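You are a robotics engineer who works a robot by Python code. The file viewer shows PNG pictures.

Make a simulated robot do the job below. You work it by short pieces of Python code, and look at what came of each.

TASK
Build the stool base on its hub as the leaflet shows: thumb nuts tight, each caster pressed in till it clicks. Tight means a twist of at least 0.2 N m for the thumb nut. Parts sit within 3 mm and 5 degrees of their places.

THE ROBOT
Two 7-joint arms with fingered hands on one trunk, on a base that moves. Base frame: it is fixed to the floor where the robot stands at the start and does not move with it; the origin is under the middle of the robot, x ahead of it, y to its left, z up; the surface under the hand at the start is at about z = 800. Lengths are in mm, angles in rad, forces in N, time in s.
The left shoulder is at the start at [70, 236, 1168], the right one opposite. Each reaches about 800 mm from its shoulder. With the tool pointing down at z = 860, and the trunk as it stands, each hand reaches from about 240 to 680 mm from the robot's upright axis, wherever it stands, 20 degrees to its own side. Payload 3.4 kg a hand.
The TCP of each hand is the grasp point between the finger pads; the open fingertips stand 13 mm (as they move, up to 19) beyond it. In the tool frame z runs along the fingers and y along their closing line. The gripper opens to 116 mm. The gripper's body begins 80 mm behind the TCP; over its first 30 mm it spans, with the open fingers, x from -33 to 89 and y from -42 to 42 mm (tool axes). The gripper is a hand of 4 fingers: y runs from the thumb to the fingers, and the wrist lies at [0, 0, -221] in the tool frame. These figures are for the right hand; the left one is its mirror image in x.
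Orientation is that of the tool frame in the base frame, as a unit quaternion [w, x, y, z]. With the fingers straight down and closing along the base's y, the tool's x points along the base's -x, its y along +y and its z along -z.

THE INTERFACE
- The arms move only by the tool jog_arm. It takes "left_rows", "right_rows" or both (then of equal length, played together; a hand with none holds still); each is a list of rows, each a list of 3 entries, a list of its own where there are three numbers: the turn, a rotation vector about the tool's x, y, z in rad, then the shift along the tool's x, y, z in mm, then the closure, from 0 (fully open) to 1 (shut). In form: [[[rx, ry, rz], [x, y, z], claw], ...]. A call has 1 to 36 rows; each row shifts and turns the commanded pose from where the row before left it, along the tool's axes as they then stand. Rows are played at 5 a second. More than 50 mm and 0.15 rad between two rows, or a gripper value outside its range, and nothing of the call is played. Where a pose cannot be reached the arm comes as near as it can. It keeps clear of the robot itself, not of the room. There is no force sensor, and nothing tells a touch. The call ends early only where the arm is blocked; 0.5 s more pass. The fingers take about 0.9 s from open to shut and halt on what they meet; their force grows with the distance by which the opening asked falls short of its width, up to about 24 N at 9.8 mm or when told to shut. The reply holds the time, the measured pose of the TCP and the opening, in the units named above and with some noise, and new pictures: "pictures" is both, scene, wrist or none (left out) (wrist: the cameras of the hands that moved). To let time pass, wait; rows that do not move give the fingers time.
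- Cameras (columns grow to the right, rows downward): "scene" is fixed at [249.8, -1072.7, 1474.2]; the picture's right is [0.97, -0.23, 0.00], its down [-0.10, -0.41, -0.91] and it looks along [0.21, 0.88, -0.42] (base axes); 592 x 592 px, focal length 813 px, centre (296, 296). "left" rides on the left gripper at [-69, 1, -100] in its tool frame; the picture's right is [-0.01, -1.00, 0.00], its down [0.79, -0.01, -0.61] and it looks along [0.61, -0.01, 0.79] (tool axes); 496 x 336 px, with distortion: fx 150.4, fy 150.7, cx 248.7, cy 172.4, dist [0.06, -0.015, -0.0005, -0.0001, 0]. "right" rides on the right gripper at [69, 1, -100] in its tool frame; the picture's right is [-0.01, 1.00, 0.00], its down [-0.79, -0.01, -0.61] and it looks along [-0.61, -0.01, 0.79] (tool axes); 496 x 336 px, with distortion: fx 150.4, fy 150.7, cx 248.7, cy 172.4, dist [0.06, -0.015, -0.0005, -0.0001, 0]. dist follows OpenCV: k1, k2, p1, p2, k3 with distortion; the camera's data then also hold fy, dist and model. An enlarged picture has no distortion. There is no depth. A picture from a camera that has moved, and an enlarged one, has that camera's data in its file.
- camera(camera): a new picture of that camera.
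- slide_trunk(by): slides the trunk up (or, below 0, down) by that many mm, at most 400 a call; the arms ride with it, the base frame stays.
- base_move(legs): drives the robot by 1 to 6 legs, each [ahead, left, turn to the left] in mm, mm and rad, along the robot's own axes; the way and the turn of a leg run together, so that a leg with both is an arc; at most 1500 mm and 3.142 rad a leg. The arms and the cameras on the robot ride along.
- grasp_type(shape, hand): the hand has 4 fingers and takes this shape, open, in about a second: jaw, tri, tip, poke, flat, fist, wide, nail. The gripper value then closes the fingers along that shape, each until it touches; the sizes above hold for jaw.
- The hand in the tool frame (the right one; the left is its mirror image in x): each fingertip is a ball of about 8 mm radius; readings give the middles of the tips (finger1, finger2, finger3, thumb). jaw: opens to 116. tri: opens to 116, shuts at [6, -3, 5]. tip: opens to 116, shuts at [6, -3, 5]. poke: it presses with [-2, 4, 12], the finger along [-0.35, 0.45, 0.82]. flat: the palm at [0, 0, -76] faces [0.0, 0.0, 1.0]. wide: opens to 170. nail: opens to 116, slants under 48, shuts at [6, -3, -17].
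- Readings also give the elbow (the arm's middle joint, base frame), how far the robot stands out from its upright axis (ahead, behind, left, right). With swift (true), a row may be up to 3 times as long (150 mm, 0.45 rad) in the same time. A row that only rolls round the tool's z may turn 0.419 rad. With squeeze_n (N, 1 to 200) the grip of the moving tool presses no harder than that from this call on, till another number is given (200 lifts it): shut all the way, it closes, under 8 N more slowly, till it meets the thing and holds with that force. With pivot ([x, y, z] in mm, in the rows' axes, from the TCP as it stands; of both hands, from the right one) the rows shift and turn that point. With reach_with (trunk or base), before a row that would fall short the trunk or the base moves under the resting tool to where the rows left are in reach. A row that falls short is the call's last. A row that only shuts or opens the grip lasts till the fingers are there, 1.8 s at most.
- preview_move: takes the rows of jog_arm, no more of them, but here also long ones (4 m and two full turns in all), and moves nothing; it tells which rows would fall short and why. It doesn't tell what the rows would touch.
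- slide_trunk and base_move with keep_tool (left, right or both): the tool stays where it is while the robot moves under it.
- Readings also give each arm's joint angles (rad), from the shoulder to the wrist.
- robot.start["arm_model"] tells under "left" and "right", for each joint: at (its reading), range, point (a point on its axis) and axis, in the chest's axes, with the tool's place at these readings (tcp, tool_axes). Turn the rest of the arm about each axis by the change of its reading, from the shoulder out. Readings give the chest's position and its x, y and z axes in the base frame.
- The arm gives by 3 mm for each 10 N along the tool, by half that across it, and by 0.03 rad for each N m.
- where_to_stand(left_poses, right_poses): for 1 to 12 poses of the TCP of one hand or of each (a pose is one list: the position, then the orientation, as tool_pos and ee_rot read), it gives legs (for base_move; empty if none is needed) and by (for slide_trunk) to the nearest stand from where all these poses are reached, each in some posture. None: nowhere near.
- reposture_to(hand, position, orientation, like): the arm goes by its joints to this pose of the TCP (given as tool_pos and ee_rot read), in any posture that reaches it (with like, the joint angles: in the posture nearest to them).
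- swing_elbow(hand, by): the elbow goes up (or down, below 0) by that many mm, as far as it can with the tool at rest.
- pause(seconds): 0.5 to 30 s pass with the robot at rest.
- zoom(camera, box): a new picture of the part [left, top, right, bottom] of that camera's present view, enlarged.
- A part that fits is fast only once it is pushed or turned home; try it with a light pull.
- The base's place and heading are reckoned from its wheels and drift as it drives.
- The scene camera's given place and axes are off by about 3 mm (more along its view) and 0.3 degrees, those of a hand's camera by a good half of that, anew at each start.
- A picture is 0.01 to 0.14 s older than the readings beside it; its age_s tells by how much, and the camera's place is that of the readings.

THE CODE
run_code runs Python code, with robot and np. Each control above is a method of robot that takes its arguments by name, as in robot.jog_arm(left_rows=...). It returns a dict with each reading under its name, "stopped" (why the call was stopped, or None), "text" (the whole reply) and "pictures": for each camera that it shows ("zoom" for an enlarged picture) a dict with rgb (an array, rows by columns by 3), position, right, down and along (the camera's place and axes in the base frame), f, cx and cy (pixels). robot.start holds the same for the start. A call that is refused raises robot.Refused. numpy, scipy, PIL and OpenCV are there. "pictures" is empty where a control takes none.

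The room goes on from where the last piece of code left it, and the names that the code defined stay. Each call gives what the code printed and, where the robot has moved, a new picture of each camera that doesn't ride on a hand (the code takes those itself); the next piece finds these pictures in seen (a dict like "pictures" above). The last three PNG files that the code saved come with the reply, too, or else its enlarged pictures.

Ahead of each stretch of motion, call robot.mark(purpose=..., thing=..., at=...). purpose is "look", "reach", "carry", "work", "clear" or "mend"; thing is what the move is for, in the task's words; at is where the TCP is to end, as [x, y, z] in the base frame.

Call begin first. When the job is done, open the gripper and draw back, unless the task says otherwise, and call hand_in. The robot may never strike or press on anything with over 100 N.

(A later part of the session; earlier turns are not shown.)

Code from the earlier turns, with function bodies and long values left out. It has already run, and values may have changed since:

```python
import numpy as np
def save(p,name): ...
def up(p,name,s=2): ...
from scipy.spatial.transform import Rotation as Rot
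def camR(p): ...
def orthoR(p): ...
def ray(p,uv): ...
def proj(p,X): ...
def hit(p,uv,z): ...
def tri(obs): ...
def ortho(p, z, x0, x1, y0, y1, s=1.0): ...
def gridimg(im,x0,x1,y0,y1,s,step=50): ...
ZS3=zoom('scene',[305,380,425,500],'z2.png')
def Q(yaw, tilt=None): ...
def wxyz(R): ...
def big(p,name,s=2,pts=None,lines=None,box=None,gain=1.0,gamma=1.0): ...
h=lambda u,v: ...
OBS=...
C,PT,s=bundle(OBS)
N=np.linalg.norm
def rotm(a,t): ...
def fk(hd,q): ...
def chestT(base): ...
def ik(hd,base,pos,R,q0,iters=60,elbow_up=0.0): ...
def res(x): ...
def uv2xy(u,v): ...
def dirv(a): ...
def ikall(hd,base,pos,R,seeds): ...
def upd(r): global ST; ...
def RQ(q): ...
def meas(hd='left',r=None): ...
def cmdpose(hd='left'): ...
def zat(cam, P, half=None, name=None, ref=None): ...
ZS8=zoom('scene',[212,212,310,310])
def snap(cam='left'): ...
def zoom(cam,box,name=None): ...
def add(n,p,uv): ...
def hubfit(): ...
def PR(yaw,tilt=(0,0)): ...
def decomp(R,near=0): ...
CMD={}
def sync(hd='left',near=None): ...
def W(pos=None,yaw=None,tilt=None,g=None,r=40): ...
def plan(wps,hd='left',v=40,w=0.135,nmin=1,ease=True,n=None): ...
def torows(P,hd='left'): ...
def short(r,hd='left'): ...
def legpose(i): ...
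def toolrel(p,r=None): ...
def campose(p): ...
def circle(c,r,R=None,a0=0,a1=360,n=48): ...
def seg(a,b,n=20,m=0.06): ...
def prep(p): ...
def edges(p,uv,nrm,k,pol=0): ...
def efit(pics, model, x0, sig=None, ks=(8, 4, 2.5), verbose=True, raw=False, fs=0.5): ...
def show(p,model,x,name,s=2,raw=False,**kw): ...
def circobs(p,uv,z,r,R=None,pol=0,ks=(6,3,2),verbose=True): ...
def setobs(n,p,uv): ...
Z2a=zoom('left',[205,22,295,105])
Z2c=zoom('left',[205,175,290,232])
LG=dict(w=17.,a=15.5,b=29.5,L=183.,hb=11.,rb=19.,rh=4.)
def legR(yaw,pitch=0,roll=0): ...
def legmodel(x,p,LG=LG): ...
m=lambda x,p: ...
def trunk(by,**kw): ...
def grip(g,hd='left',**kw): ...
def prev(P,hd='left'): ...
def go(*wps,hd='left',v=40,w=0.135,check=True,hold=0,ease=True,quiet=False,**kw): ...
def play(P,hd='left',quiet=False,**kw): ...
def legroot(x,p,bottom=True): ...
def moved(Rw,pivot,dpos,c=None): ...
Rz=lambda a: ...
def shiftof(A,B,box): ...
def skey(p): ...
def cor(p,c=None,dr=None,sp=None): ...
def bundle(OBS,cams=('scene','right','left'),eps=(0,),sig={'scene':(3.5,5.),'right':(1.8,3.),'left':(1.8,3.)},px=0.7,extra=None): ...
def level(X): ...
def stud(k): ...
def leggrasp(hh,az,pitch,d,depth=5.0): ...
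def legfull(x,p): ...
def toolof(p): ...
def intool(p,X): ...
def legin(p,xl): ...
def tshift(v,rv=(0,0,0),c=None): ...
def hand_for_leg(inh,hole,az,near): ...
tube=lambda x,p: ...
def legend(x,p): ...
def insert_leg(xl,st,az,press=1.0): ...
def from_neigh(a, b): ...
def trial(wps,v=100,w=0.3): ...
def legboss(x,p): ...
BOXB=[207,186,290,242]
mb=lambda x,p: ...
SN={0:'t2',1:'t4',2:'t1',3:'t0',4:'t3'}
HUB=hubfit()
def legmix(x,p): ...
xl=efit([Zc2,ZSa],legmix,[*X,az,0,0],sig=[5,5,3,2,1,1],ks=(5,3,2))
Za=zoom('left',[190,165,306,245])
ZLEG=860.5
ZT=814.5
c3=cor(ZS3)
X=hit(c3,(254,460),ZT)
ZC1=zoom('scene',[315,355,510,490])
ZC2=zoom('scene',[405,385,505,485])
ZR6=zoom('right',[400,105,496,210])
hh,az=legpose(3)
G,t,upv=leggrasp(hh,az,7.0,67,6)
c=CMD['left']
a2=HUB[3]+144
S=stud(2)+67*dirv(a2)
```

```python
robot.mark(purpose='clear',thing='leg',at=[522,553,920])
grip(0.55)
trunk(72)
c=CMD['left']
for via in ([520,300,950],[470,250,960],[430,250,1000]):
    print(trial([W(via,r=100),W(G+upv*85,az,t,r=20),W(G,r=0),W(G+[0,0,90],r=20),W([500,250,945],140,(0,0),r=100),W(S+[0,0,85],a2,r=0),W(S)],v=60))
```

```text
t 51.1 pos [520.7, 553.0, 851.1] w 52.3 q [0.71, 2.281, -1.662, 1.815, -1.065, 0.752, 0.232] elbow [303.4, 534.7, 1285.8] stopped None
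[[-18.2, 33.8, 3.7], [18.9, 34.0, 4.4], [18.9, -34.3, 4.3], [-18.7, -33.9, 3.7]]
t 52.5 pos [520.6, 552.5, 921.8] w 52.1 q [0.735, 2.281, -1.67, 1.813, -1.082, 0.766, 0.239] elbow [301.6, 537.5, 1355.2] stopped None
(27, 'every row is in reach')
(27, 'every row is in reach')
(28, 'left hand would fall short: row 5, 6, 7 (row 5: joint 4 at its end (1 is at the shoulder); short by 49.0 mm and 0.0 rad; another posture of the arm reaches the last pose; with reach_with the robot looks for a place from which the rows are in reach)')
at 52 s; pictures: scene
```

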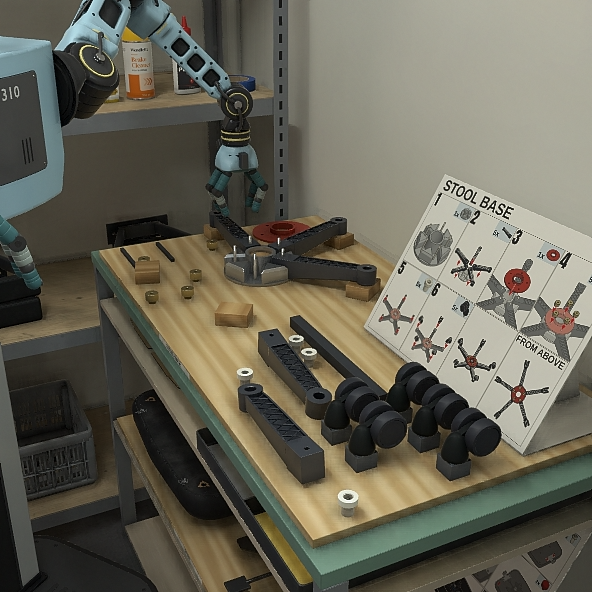

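```python
robot.mark(purpose='reach',thing='leg',at=[float(a) for a in G])
go(W([500,300,945],r=120),W(G+upv*90,az,t,r=30),W(G+upv*48),v=46,hold=1)
p=snap(); big(cor(p),'l.png',pts=[hh,PT['l3B']])
Za=zat('left',np.array([hh+22*dirv(a) for a in range(0,360,45)]+[hh+35*dirv(az)]),ref=p)
xl=efit([Za],legboss,[*hh,az,7,0],sig=[5,5,.5,3,.1,.1],ks=(12,6,3,2)); show(Za,legboss,xl,'z1.png',gamma=0.8)
print(legin(Za,xl),campose(Za)[0],decomp(campose(Za)[1],0),CMD['left'])
Zcas=zoom('left',[0,0,220,230]); big(Zcas,'z2.png',gamma=0.6)
```

```text
t 57.5 pos [444.2, -169.7, 890.2] w 52.1 q [0.944, 0.194, -1.025, 1.241, -2.311, 1.569, 1.78] elbow [415.5, 162.4, 1094.3] stopped None
fit [ 458.87 -238.78  858.18  101.86    5.88   -0.02] n 106 med 0.17 inl 0.85
(array([64.36, -1.53, 41.43]), array([   1.89,    0.07, -179.82])) [ 443.04 -171.63  891.37] (np.float64(102.02646763252244), array([-6.93, -1.43])) [ 443.94 -168.36  890.55  101.93   -6.85   -1.45    0.55]
at 58 s; pictures: scene, l.png, z1.png, z2.png
```

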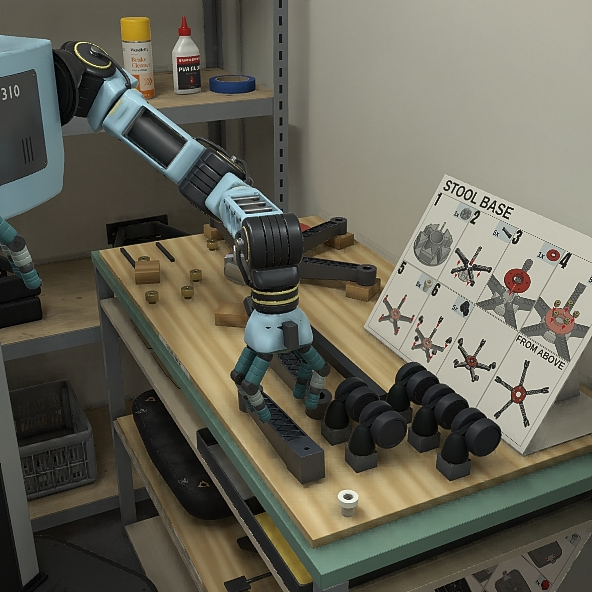

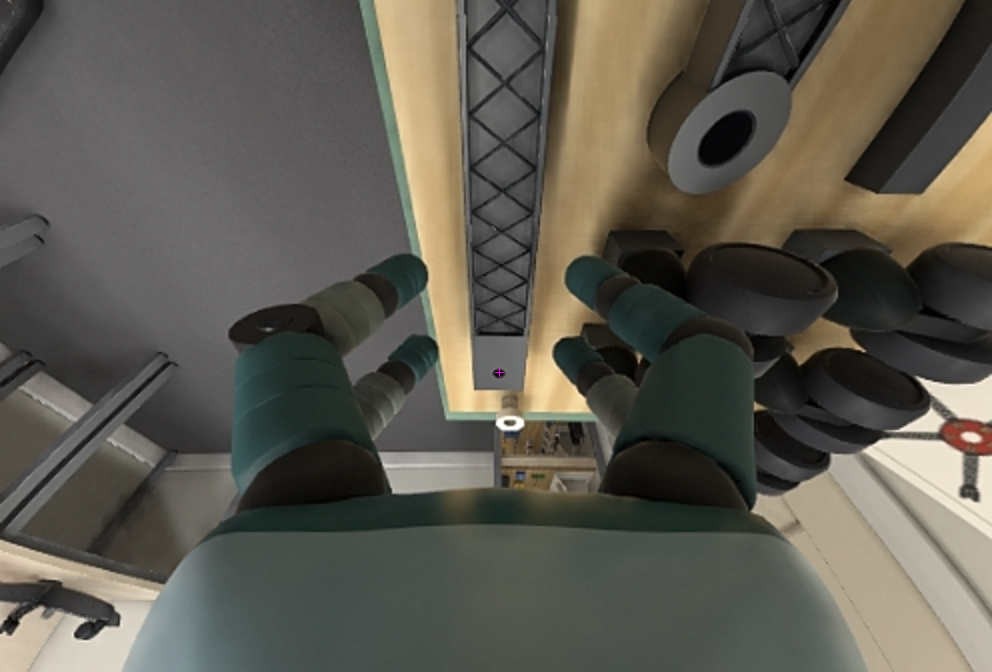

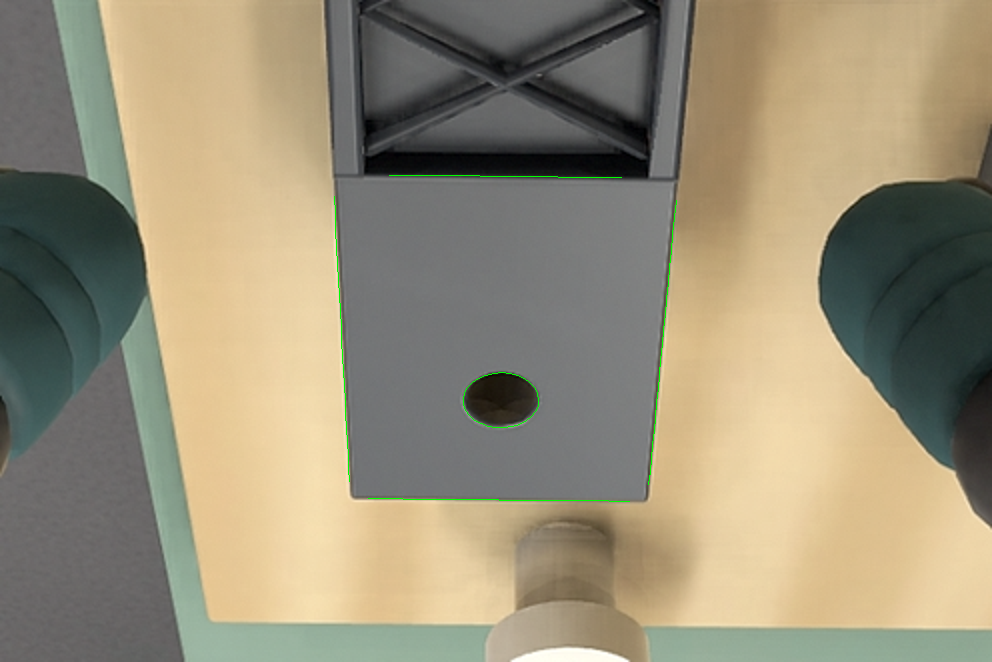

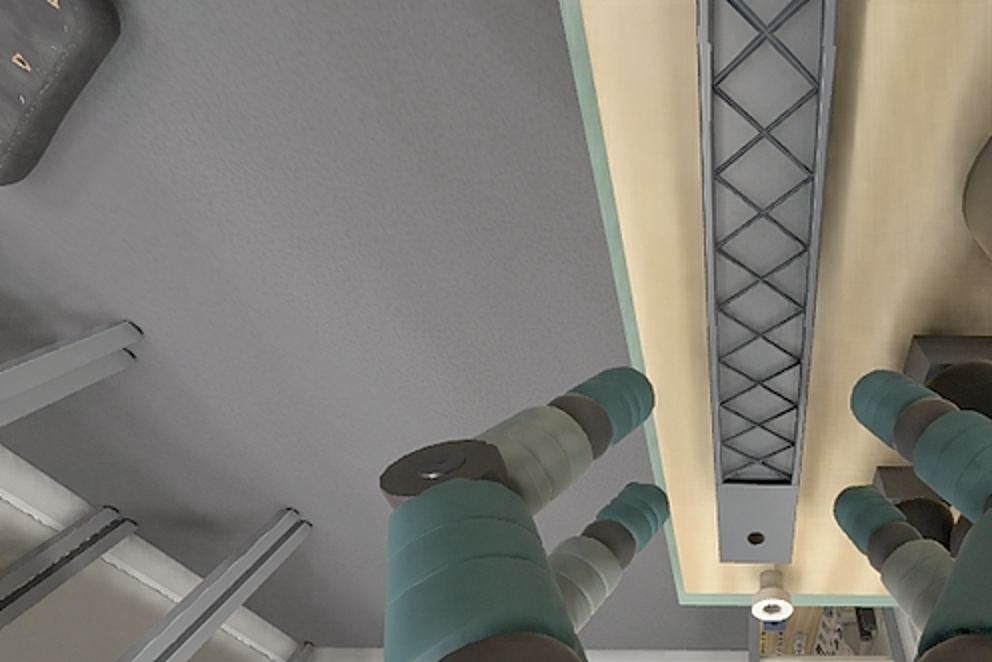

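```python
ZCa=zoom('left',[295,100,496,250]); ZCb=zoom('left',[215,185,298,241]); Zl2=zoom('left',[315,25,415,105])
setobs('l3h',Za,proj(cor(Za),xl[:3])[0]); setobs('s4',ZCb,circobs(ZCb,proj(cor(ZCb),PT['s4'])[0],840,12.5,ks=(12,6,3,2)))
setobs('l2B',Zl2,circobs(Zl2,proj(cor(Zl2),PT['l2B'])[0],845.5,19,R=legR(-80.6,7),ks=(12,6,3,2)))
pos,yaw,t=tshift([-1.5,-1.5,47.5])
go(W(pos,yaw,t),v=20)
grip(1.0)
Zc=zoom('left',BOXB)
xl2=efit([Zc],legboss,[*xl[:4],7,0],sig=[5,5,2,2,.05,.05],ks=(20,10,5,2)); xl2[4:]=[7,0]
show(Zc,legboss,xl2,'z1.png',gamma=0.8)
inh=legin(Zc,xl2); print(inh)
big(ZCa,'z2.png',gamma=0.6)
```

```text
fit [ 488.36 -324.05   12.58] n 48 med 0.06 inl 0.98
fit [ 515.09 -102.85   19.13] n 48 med 0.14 inl 1.0
t 58.8 pos [447.0, -174.2, 843.5] w 52.1 q [0.909, 0.154, -1.058, 1.103, -2.337, 1.447, 1.731] elbow [406.1, 159.7, 1087.4] stopped None
t 60.4 pos [447.2, -174.2, 843.2] w 30.7 q [0.909, 0.155, -1.058, 1.105, -2.339, 1.447, 1.731] elbow [403.1, 157.7, 1084.8] stopped None
[[-18.2, 21.1, 4.0], [19.3, 21.9, 3.5], [19.2, -21.8, 4.0], [-18.3, -22.0, 3.8]]
fit [ 458.77 -238.52  857.57  101.95    6.21   -0.32] n 106 med 0.13 inl 0.85
(array([66.55,  0.38, -5.03]), array([  -0.05,   -0.04, -179.92]))
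at 60 s; pictures: scene, z1.png, z2.png
```

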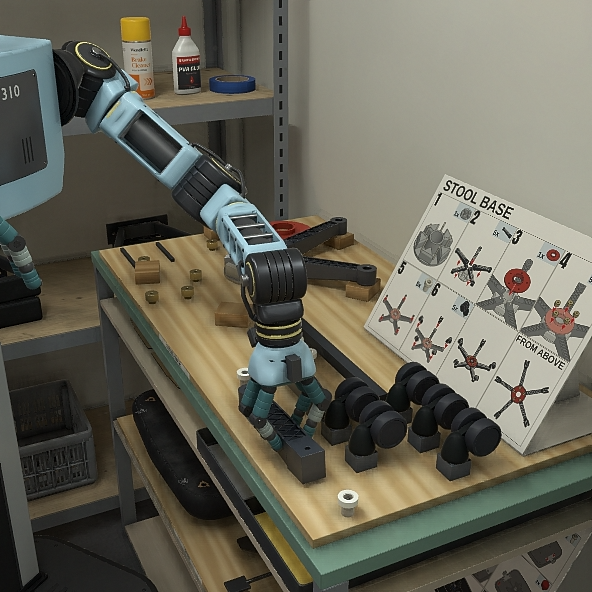

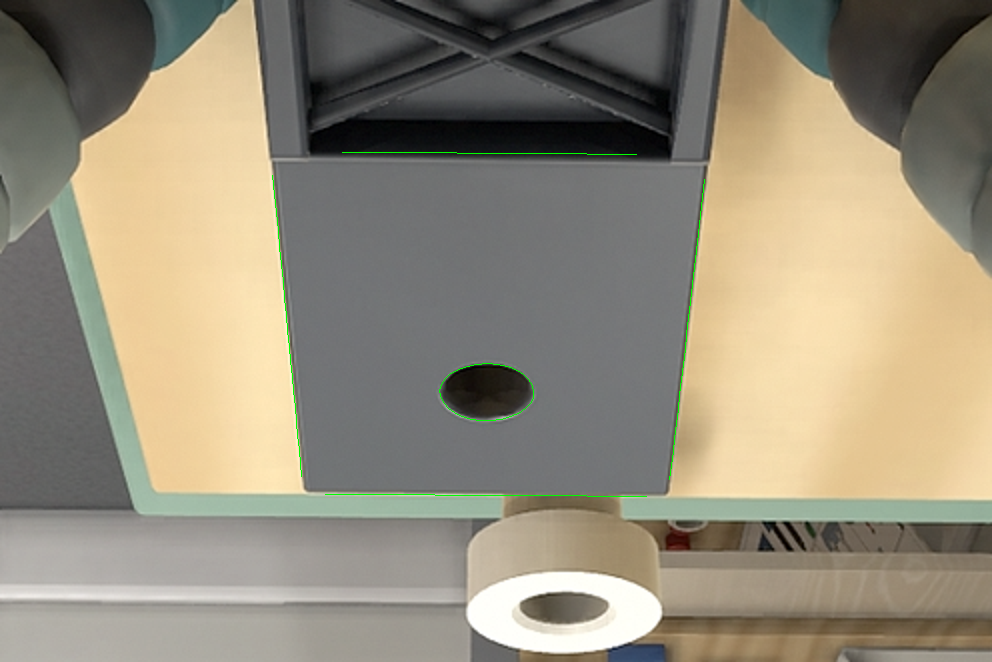

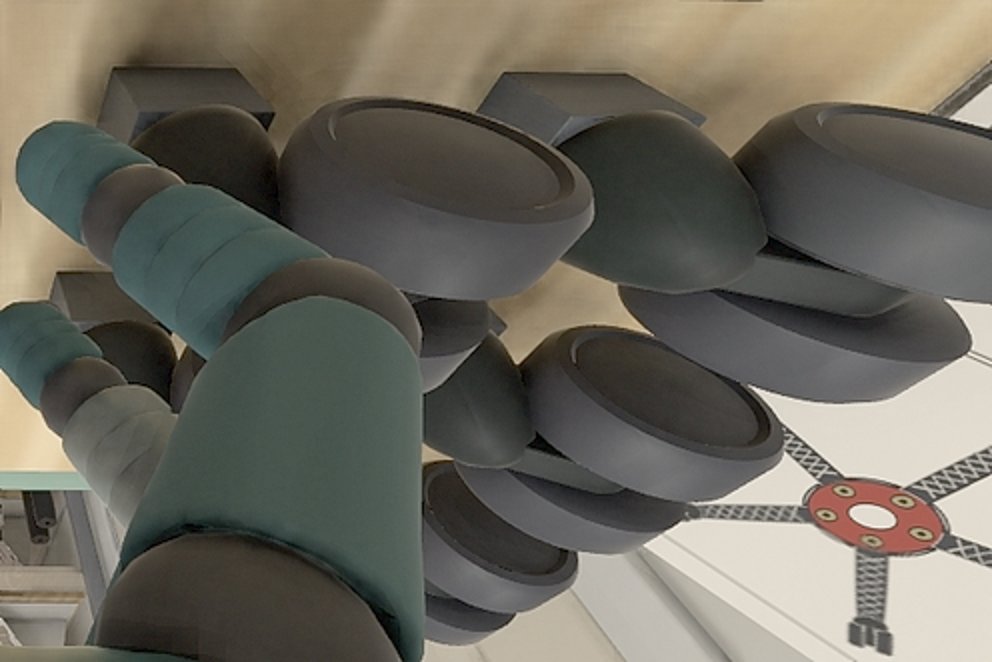

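```python
k=2; az=HUB[3]+72*k
pos,yaw,t=hand_for_leg(inh,stud(k)+[0,0,48],az,az); print(pos,yaw,t)
robot.mark(purpose='carry',thing='leg',at=[float(pos[0]),float(pos[1]),854])
c=CMD['left']
go(W([c[0]-3,c[1]+6,935],r=40),W([525,270,942],140,(0,0),r=130),W(pos+[0,0,20],yaw,t,r=15),W(pos+[1,1,-1]),v=44,hold=1)
p=snap(); big(cor(p),'l.png',pts=[stud(i) for i in range(5)])
Za=zoom('left',[190,165,306,245]); big(cor(Za),'z1.png',gamma=0.8,pts=[stud(i) for i in range(5)])
Zc2=zoom('left',BOXB)
ZSa=zoom('scene',[165,185,275,295],'z2.png')
print(campose(Za)[0],decomp(campose(Za)[1],170),CMD['left'])
```

```text
[424.93 450.1  919.01] 174.10985094060345 [0.03 0.03]
t 65.3 pos [424.4, 450.3, 917.8] w 30.7 q [0.356, 2.445, -1.56, 2.381, -1.401, 0.367, 2.037] elbow [310.4, 487.1, 1417.0] stopped None
[423.94 450.46 918.27] (np.float64(174.03924568827887), array([ 0.01, -0.06])) [425.93 451.1  918.01 174.11   0.03   0.03   1.  ]
at 65 s; pictures: scene, l.png, z1.png, z2.png
```

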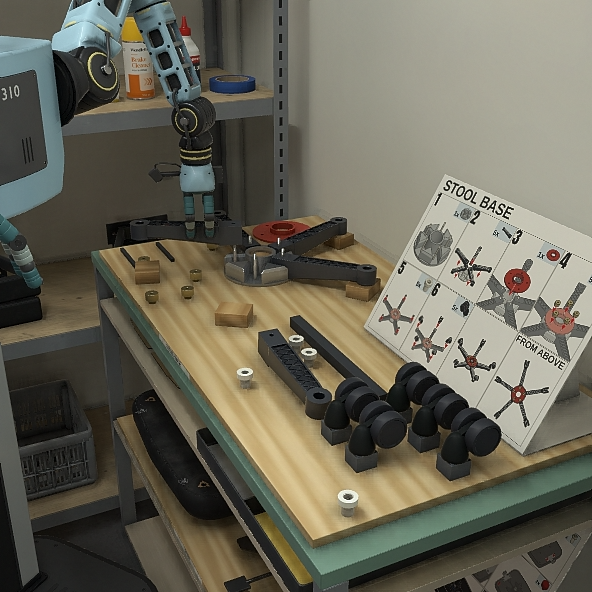

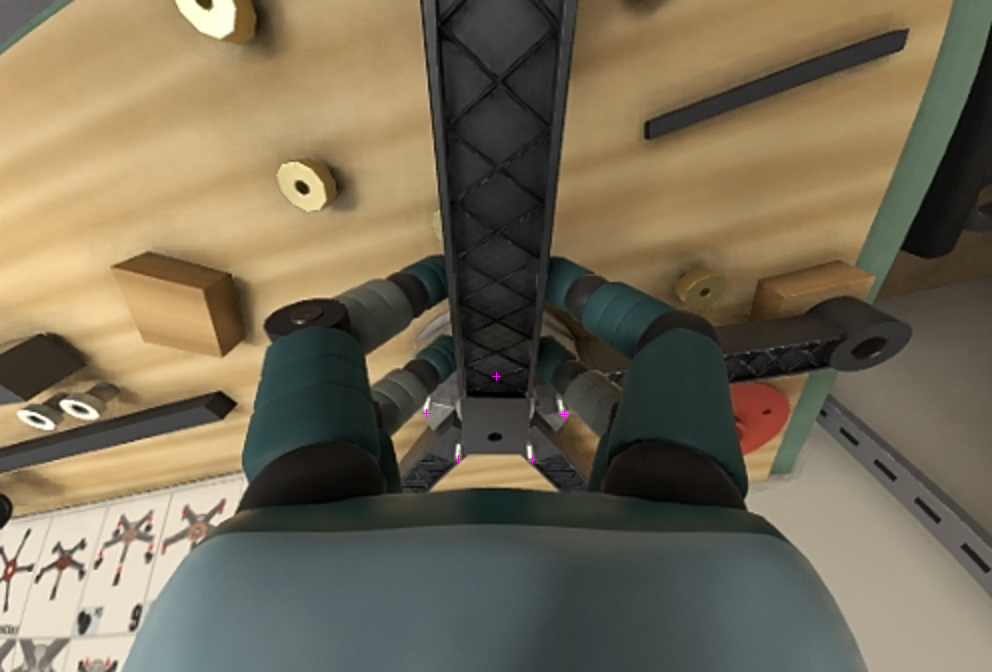

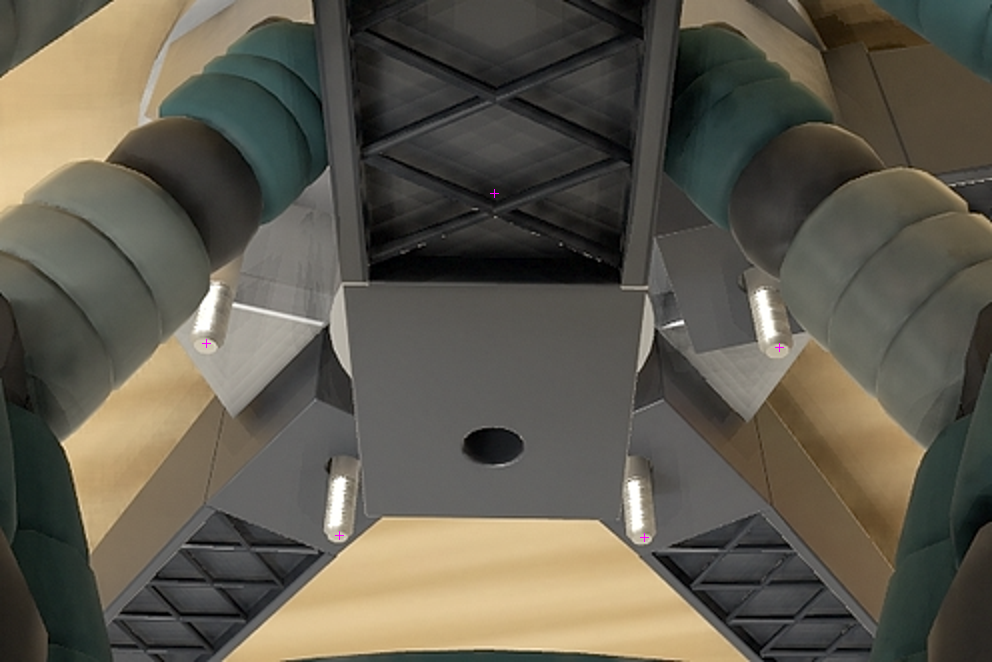

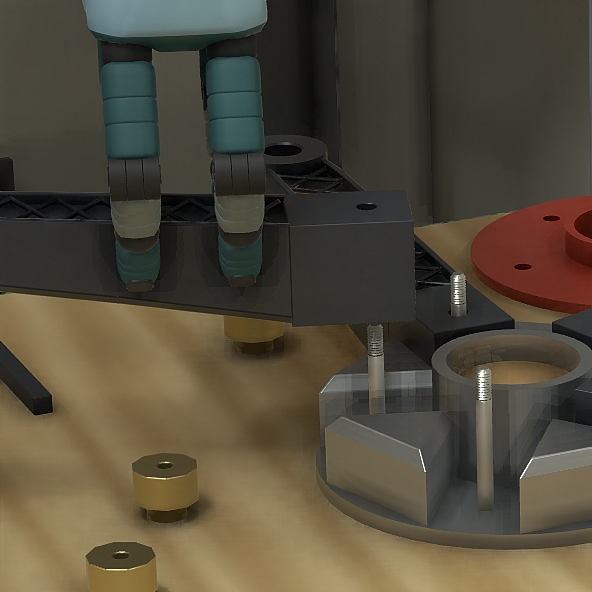

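```python
for kk,uv in ((3,h(205,347)),(1,h(778,352)),(4,h(337,537)),(0,h(642,540))): setobs(SN[kk],Za,circobs(Za,uv,876,2.0,ks=(2,1.5)))
Zn=zoom('left',[130,60,240,135]); big(Zn,'z1.png')
ZSn=zoom('scene',[135,230,235,330]); big(ZSn,'z2.png')
setobs('n2',Zn,circobs(Zn,proj(cor(Zn),PT['n2'])[0],834,3.2,ks=(14,6,3)))
s=bundle(OBS,extra=level); HUB=hubfit()
X,e=tri([(cor(ZSa),(367,206)),(cor(Za),h(493,446))]); print(X,e)
def legmix2(x,p):
    R=legR(*x[3:6]); T=lambda P:R.apply(P)+x[:3]; w,a,b=LG['w'],LG['a'],LG['b']
    if p['cam']=='left': return legboss(x,p)
    return [T(seg((-a,-w,0),(b,-w,0))),T(seg((-a,w,0),(-a,w,-39.8))),T(seg((-a,w,-39.8),(b,w,-39.8))),T(seg((b,w,0),(b,w,-39.8))),T(circle((0,0,0),4.1,n=24))]
xl=efit([Zc2,ZSa],legmix2,[*X,az,0,0],sig=[5,5,3,2,1,1],ks=(5,3,2)); print(legin(Zc2,xl),stud(2))
Rl=legR(*xl[3:6])
def onplane(p,uv,o,n):
    d=ray(p,uv)[0]; c=np.asarray(p['position']); return c+d*((o-c)@n)/(d@n)
for uv,w in (((293,321),16.7),((200,313),15.5),((100,302.5),14.5),((0,292),13.3)):
    print(Rl.inv().apply(onplane(cor(ZSa),uv,xl[:3]+Rl.apply([0,w,0]),Rl.apply([0,1,0]))-xl[:3]))
print('n3 in slot frame',legR(az).inv().apply(PT['n3']-stud(2)),PT['n3'],PT['n2'])
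```

```text
fit [522.25 389.56   1.94] n 48 med 0.09 inl 1.0
fit [532.78 487.94   1.93] n 48 med 0.09 inl 0.94
fit [581.93 402.12   1.99] n 48 med 0.08 inl 0.85
fit [588.42 462.93   2.  ] n 48 med 0.13 inl 0.88
fit [381.47 348.17   3.35] n 48 med 0.21 inl 0.98
rms 0.52 max 2.51
scene [ 0.71 -0.58  0.78  3.96  1.63 -2.39] +- [2.31 1.74 2.14 0.86 1.57 1.49]
right [-0.15  1.28  1.62 -0.57 -1.15  3.09] +- [1.13 1.29 1.36 2.09 1.65 1.81]
left [ 0.63  1.48  0.15 -0.9  -1.89 -1.68] +- [0.42 0.94 1.13 1.54 1.37 1.39]
drift {0: array([ -3.64,   1.82, -16.71])}
hub [542.8  437.46  52.    30.07] [ 0.    0.01  0.02 -0.01 -0.02 -0.    0.01  0.   -0.01  0.  ] [876.25 876.29 876.23 876.23 876.25]
[489.69 443.48 923.03] [0.12, 0.12]
fit [489.8  443.38 923.07 174.02  -0.34  -0.52] n 210 med 0.37 inl 0.7
(array([66.53,  0.37, -4.82]), array([   0.62,    0.79, -179.96])) [491.09 442.84 876.  ]
[ 29.63  16.7  -37.73]
[ 63.69  15.5  -33.39]
[100.03  14.5  -27.9 ]
[136.08  13.3  -22.54]
n3 in slot frame [ 81.64  25.87 -41.47] [407.2  425.6  834.53] [381.15 348.66 834.47]
at 65 s; pictures: z1.png, z2.png
```

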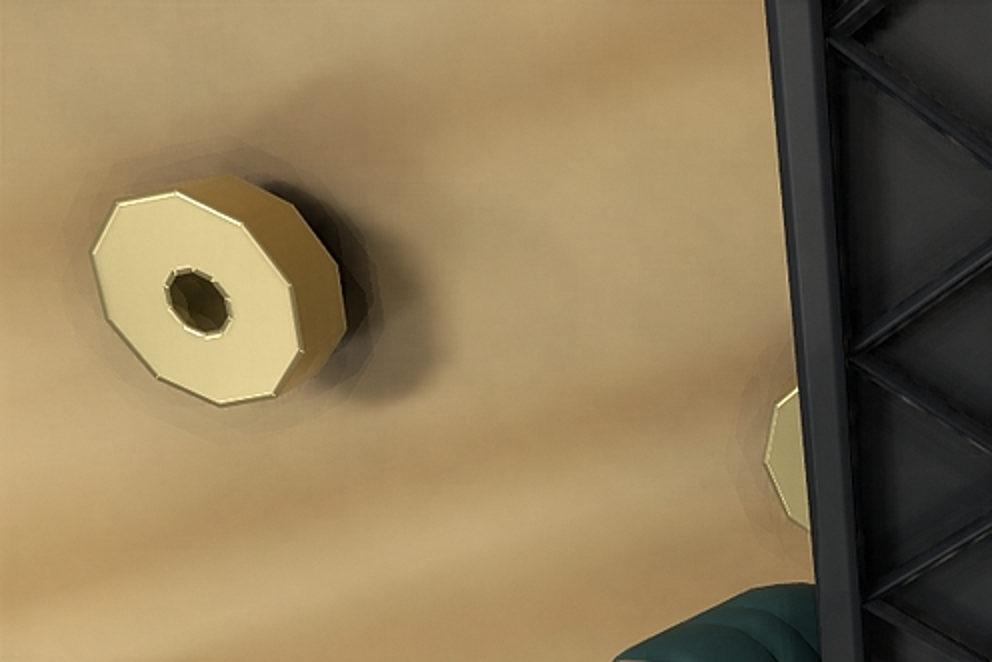

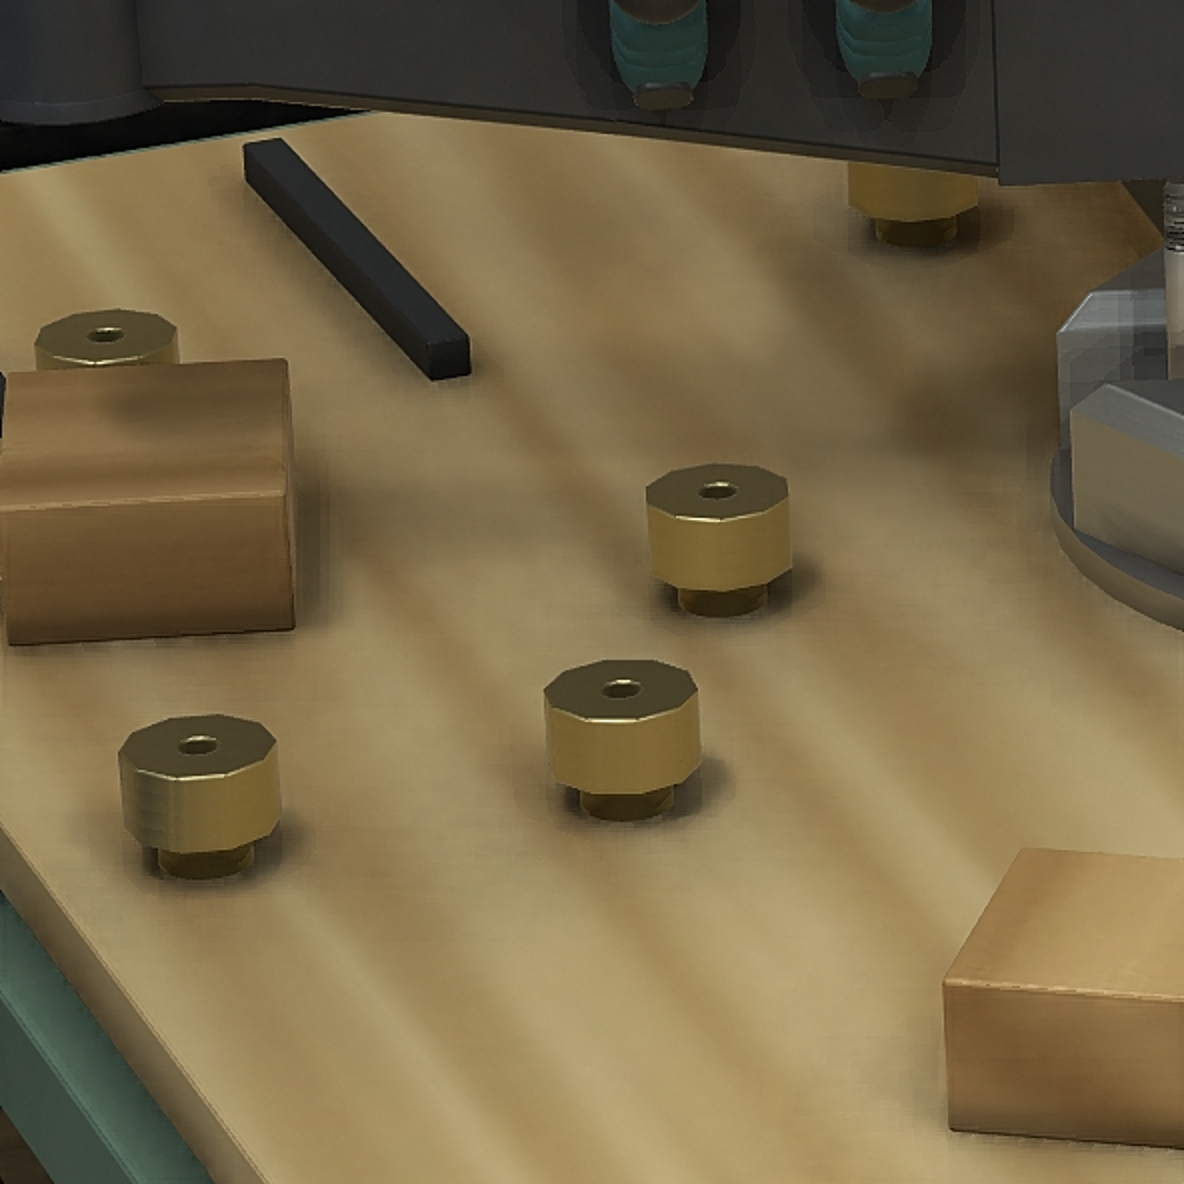

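```python
V=hit(cor(Zn),[h(*a) for a in [(91,253),(118,203),(177,191),(243,225),(291,284),(303,351),(276,395),(220,405),(157,378),(107,318)]],834.5)
print(V.mean(0),N(V-V.mean(0),axis=1))
V3=hit(cor(Zn),[h(*a) for a in [(777,405),(764,461),(788,516)]],834.5); rn=N(V-V.mean(0),axis=1).mean()
mid=(V3[0]+V3[2])/2; d=(mid-V3[1]); ch=V3[2]-V3[0]; nn=np.array([-ch[1],ch[0],0]); nn*=np.sign(nn@d)/N(nn); c3=V3[1]+nn*rn
print(rn,c3,legR(az).inv().apply(c3-stud(2)), legR(az).inv().apply(V3-stud(2)))
# beam width at the nut
for uv in [(766,0),(780,200),(797,400),(812,550)]:
    print(Rl.inv().apply(onplane(cor(Zn),h(*uv),xl[:3]+[0,0,1.0],np.array([0,0,1.]))-xl[:3]))
```

```text
[381.11 348.84 834.5 ] [12.25 12.05 12.11 11.94 12.2  12.25 12.16 12.09 12.28 12.2 ]
12.152071065858859 [407.57 425.92 834.5 ] [ 81.3   25.51 -41.5 ] [[ 88.42  35.16 -41.5 ]
 [ 81.42  37.66 -41.5 ]
 [ 74.25  35.29 -41.5 ]]
[131.71  16.5    0.37]
[121.87  16.82   0.43]
[110.38  16.99   0.5 ]
[100.4   16.98   0.56]
at 65 s; pictures: none, as the robot has not moved
```

```python
a,b=hit(cor(ZS8),[h(390,852),h(601,872)],820.3); R3=legR(HUB[3]+216); print(R3.inv().apply(np.array([a,b])-stud(3)))
a,b=hit(cor(ZS8),[h(387,735),h(600,748)],842); print(R3.inv().apply(np.array([a,b])-stud(3)))
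Zw=zoom('left',[207,0,290,56]); big(Zw,'z1.png',gamma=0.7)
Zw2=zoom('left',[207,95,290,151]); big(Zw2,'z2.png',gamma=0.7)
# beam outline from the first (right camera + left camera) views of a level leg
for p_,pts in ((Z2c,[(381,200),(634,200),(375,20),(647,20)]),(Z2a,[(348,640),(638,640)])):
    for z in (854,858,862):
        X=hit(cor(p_),[h(*q) for q in pts],z); print(z,legR(-85.2).inv().apply(X-PT['l4h'])[:,:2].ravel())
ZSb=zoom('scene',[120,195,220,265]); big(ZSb,'z3.png',gamma=0.6)
```

```text
[[ 19.02 -18.28 -55.7 ]
 [ 20.94  17.49 -55.7 ]]
[[ 20.84 -17.83 -34.  ]
 [ 20.09  17.47 -34.  ]]
854 [159.21 -16.23 158.79  16.37 129.43 -15.94 129.03  16.32]
858 [155.25 -15.85 154.85  15.94 126.2  -15.57 125.81  15.9 ]
862 [151.29 -15.48 150.9   15.51 122.98 -15.2  122.59  15.47]
854 [ 34.89 -17.22  34.51  17.14]
858 [ 33.99 -16.82  33.61  16.69]
862 [ 33.08 -16.42  32.72  16.25]
at 65 s; pictures: z1.png, z2.png, z3.png
```

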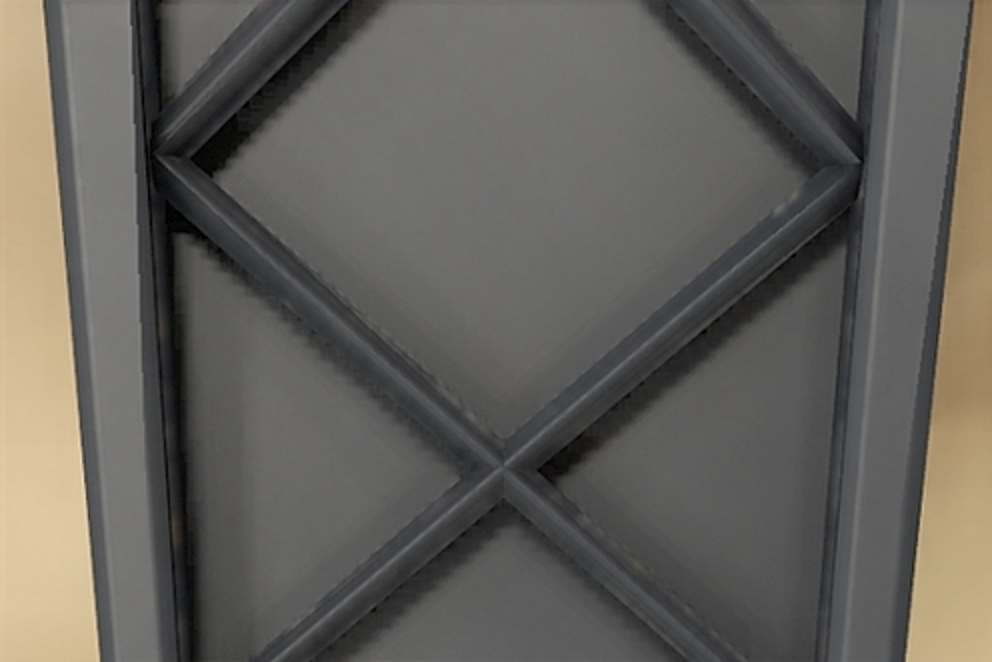

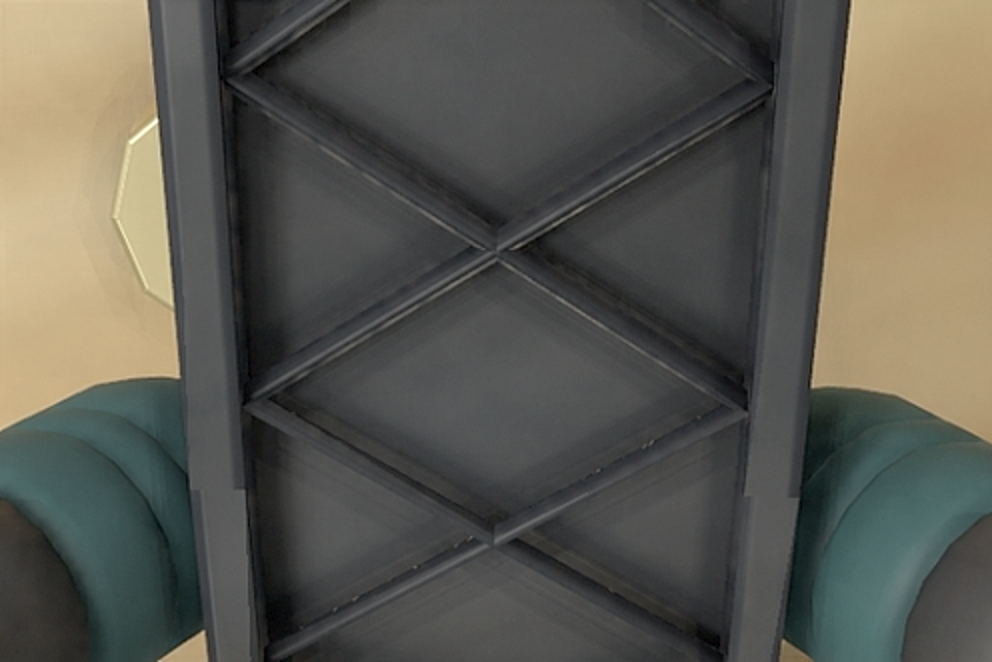

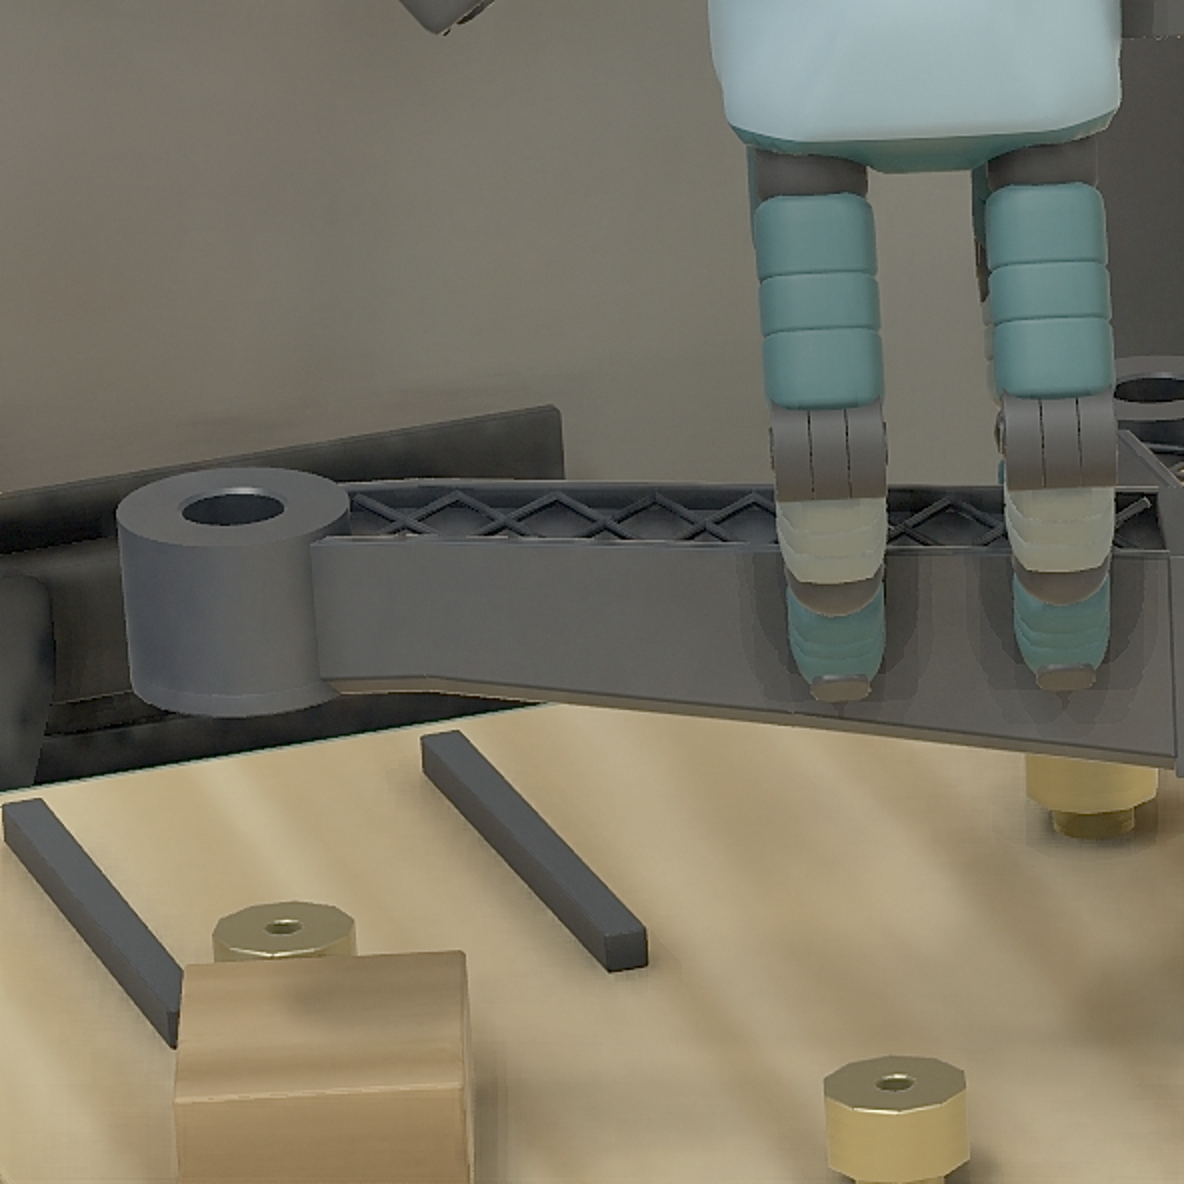

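```python
az=HUB[3]+144; st=stud(2); Rl=legR(*xl[3:6]); bot=xl[:3]+Rl.apply([0,0,-40]); Rw=legR(az)*Rl.inv()
Rw=Rot.from_rotvec(Rw.as_rotvec()*[0.6,0.6,1])
d=np.r_[st[:2]-bot[:2],0]; pos,yaw,t=moved(Rw,bot,d); drop=bot[2]+40-ZLEG; gap=bot[2]-876; print(d,np.degrees(Rw.as_rotvec()),drop,gap)
cC=np.r_[pos,yaw,t,1]
pv=st+3.5*dirv(az); pos2,yaw2,t2=moved(Rz(-2.0),pv,[0,0,0],cC)
P1=plan([W(pos-[0,0,gap-4],yaw,t,r=1),W(pos-[0,0,gap+8])],v=6,ease=False)
c0=CMD['left'].copy(); CMD['left']=P1[-1].copy(); P2=plan([W(pos-[0,0,drop-22],r=3),W(pos2-[0,0,drop-9],yaw2,t2)],v=12,ease=False)
CMD['left']=P2[-1].copy(); P3=plan([W(pos2-[0,0,drop-1.2])],v=3,ease=False); CMD['left']=c0
P=np.r_[P1,P2,P3,P3[-1:]]; print(len(P),prev(P)); play(P)
Za=zoom('left',[150,80,340,245]); big(Za,'z1.png',gamma=0.8)
ZSa=zoom('scene',[130,215,250,315]); big(ZSa,'z2.png',gamma=0.7)
print(campose(Za)[0],decomp(campose(Za)[1],170),CMD['left'])
```

```text
[ 1.49 -0.93  0.  ] [-0.33 -0.17  0.05] 62.56899074821365 7.0689907482136505
11 every row is in reach
t 67.7 pos [427.0, 453.1, 857.3] w 31.2 q [0.271, 2.201, -1.585, 2.258, -1.791, 0.258, 2.403] elbow [361.8, 498.7, 1374.2] stopped None
[426.54 450.75 858.38] (np.float64(172.5076883460547), array([-0.31, -0.11])) [427.59 452.42 856.4  172.16  -0.31  -0.13   1.  ]
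at 68 s; pictures: scene, z1.png, z2.png
```

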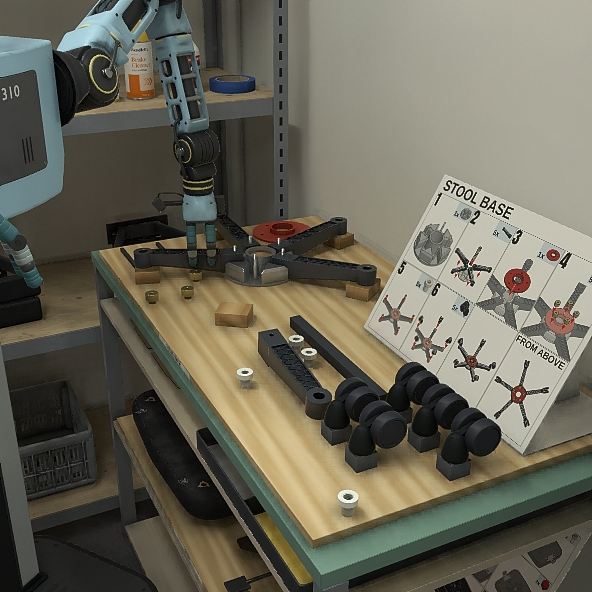

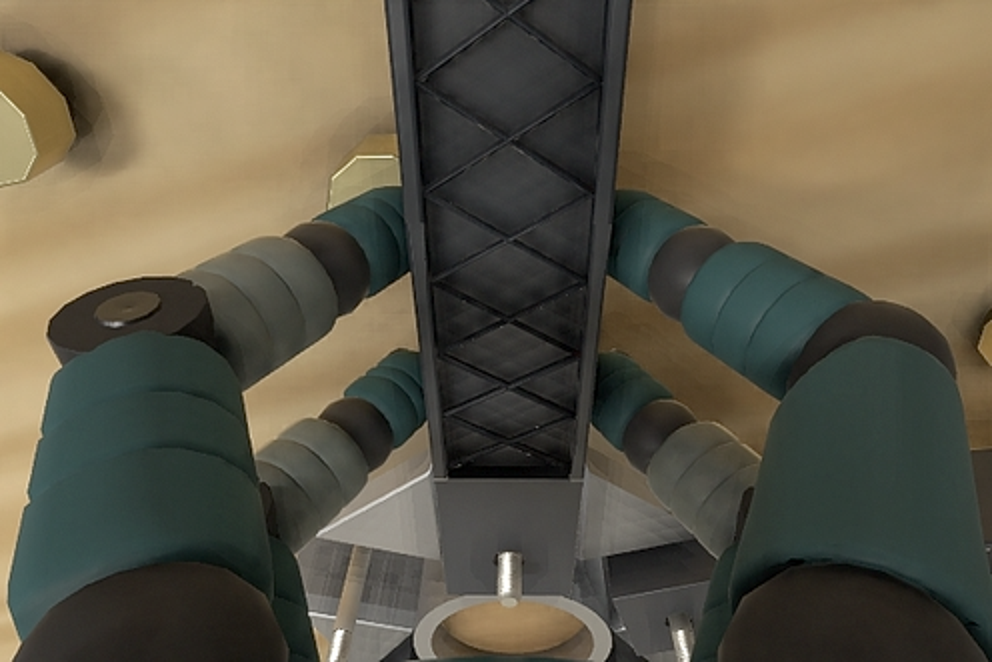

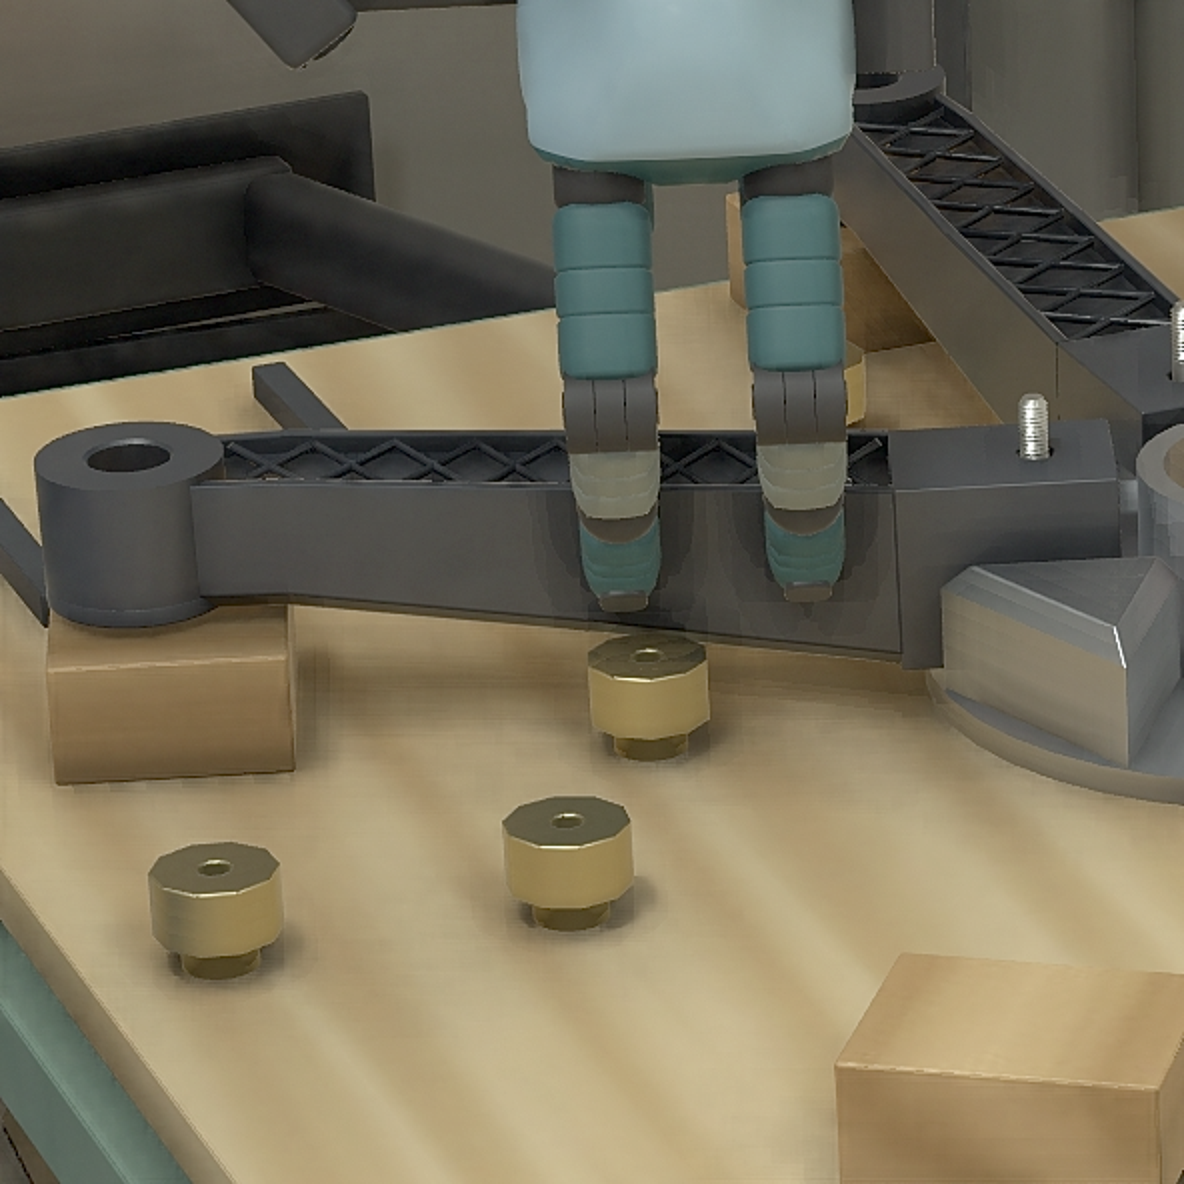

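```python
print('nut',hit(cor(ZSa),h(647,655),834.5),hit(cor(ZSn),h(717,490),834.5))
c=CMD['left']
go(W(c[:3]-[0,0,2.6]),v=1.5,ease=False,hold=1,check=False)
ZSa=zoom('scene',[150,225,250,325]); big(ZSa,'z1.png',gamma=0.7)
p=snap(); print(campose(p)[0],decomp(campose(p)[1],170),CMD['left'])
pos2,yaw2,t2=moved(Rz(1.9),pv,[0,0,0])
go(W(pos2,yaw2,t2),v=0.8,ease=False,hold=1,check=False)
ZSb=zoom('scene',[150,225,250,325]); big(ZSb,'z2.png',gamma=0.7)
Za=zoom('left',[150,80,340,245]); big(Za,'z3.png',gamma=0.8)
print(campose(Za)[0],decomp(campose(Za)[1],170),CMD['left'])
```

```text
nut [407.47 426.04 834.5 ] [407.45 426.02 834.5 ]
t 68.5 pos [427.2, 451.2, 854.5] w 31.2 q [0.276, 2.189, -1.59, 2.251, -1.808, 0.262, 2.419] elbow [363.0, 498.1, 1372.3] stopped None
[425.86 450.94 855.58] (np.float64(172.4642688152005), array([-0.46, -0.01])) [427.59 452.42 853.8  172.16  -0.31  -0.13   1.  ]
t 69.4 pos [426.3, 450.2, 854.5] w 31.2 q [0.286, 2.189, -1.59, 2.257, -1.81, 0.276, 2.45] elbow [361.0, 501.1, 1370.9] stopped None
[425.18 449.32 855.95] (np.float64(174.1733773891316), array([-0.33,  0.15])) [427.32 450.42 853.8  174.06  -0.3   -0.14   1.  ]
at 69 s; pictures: scene, z1.png, z2.png, z3.png
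```

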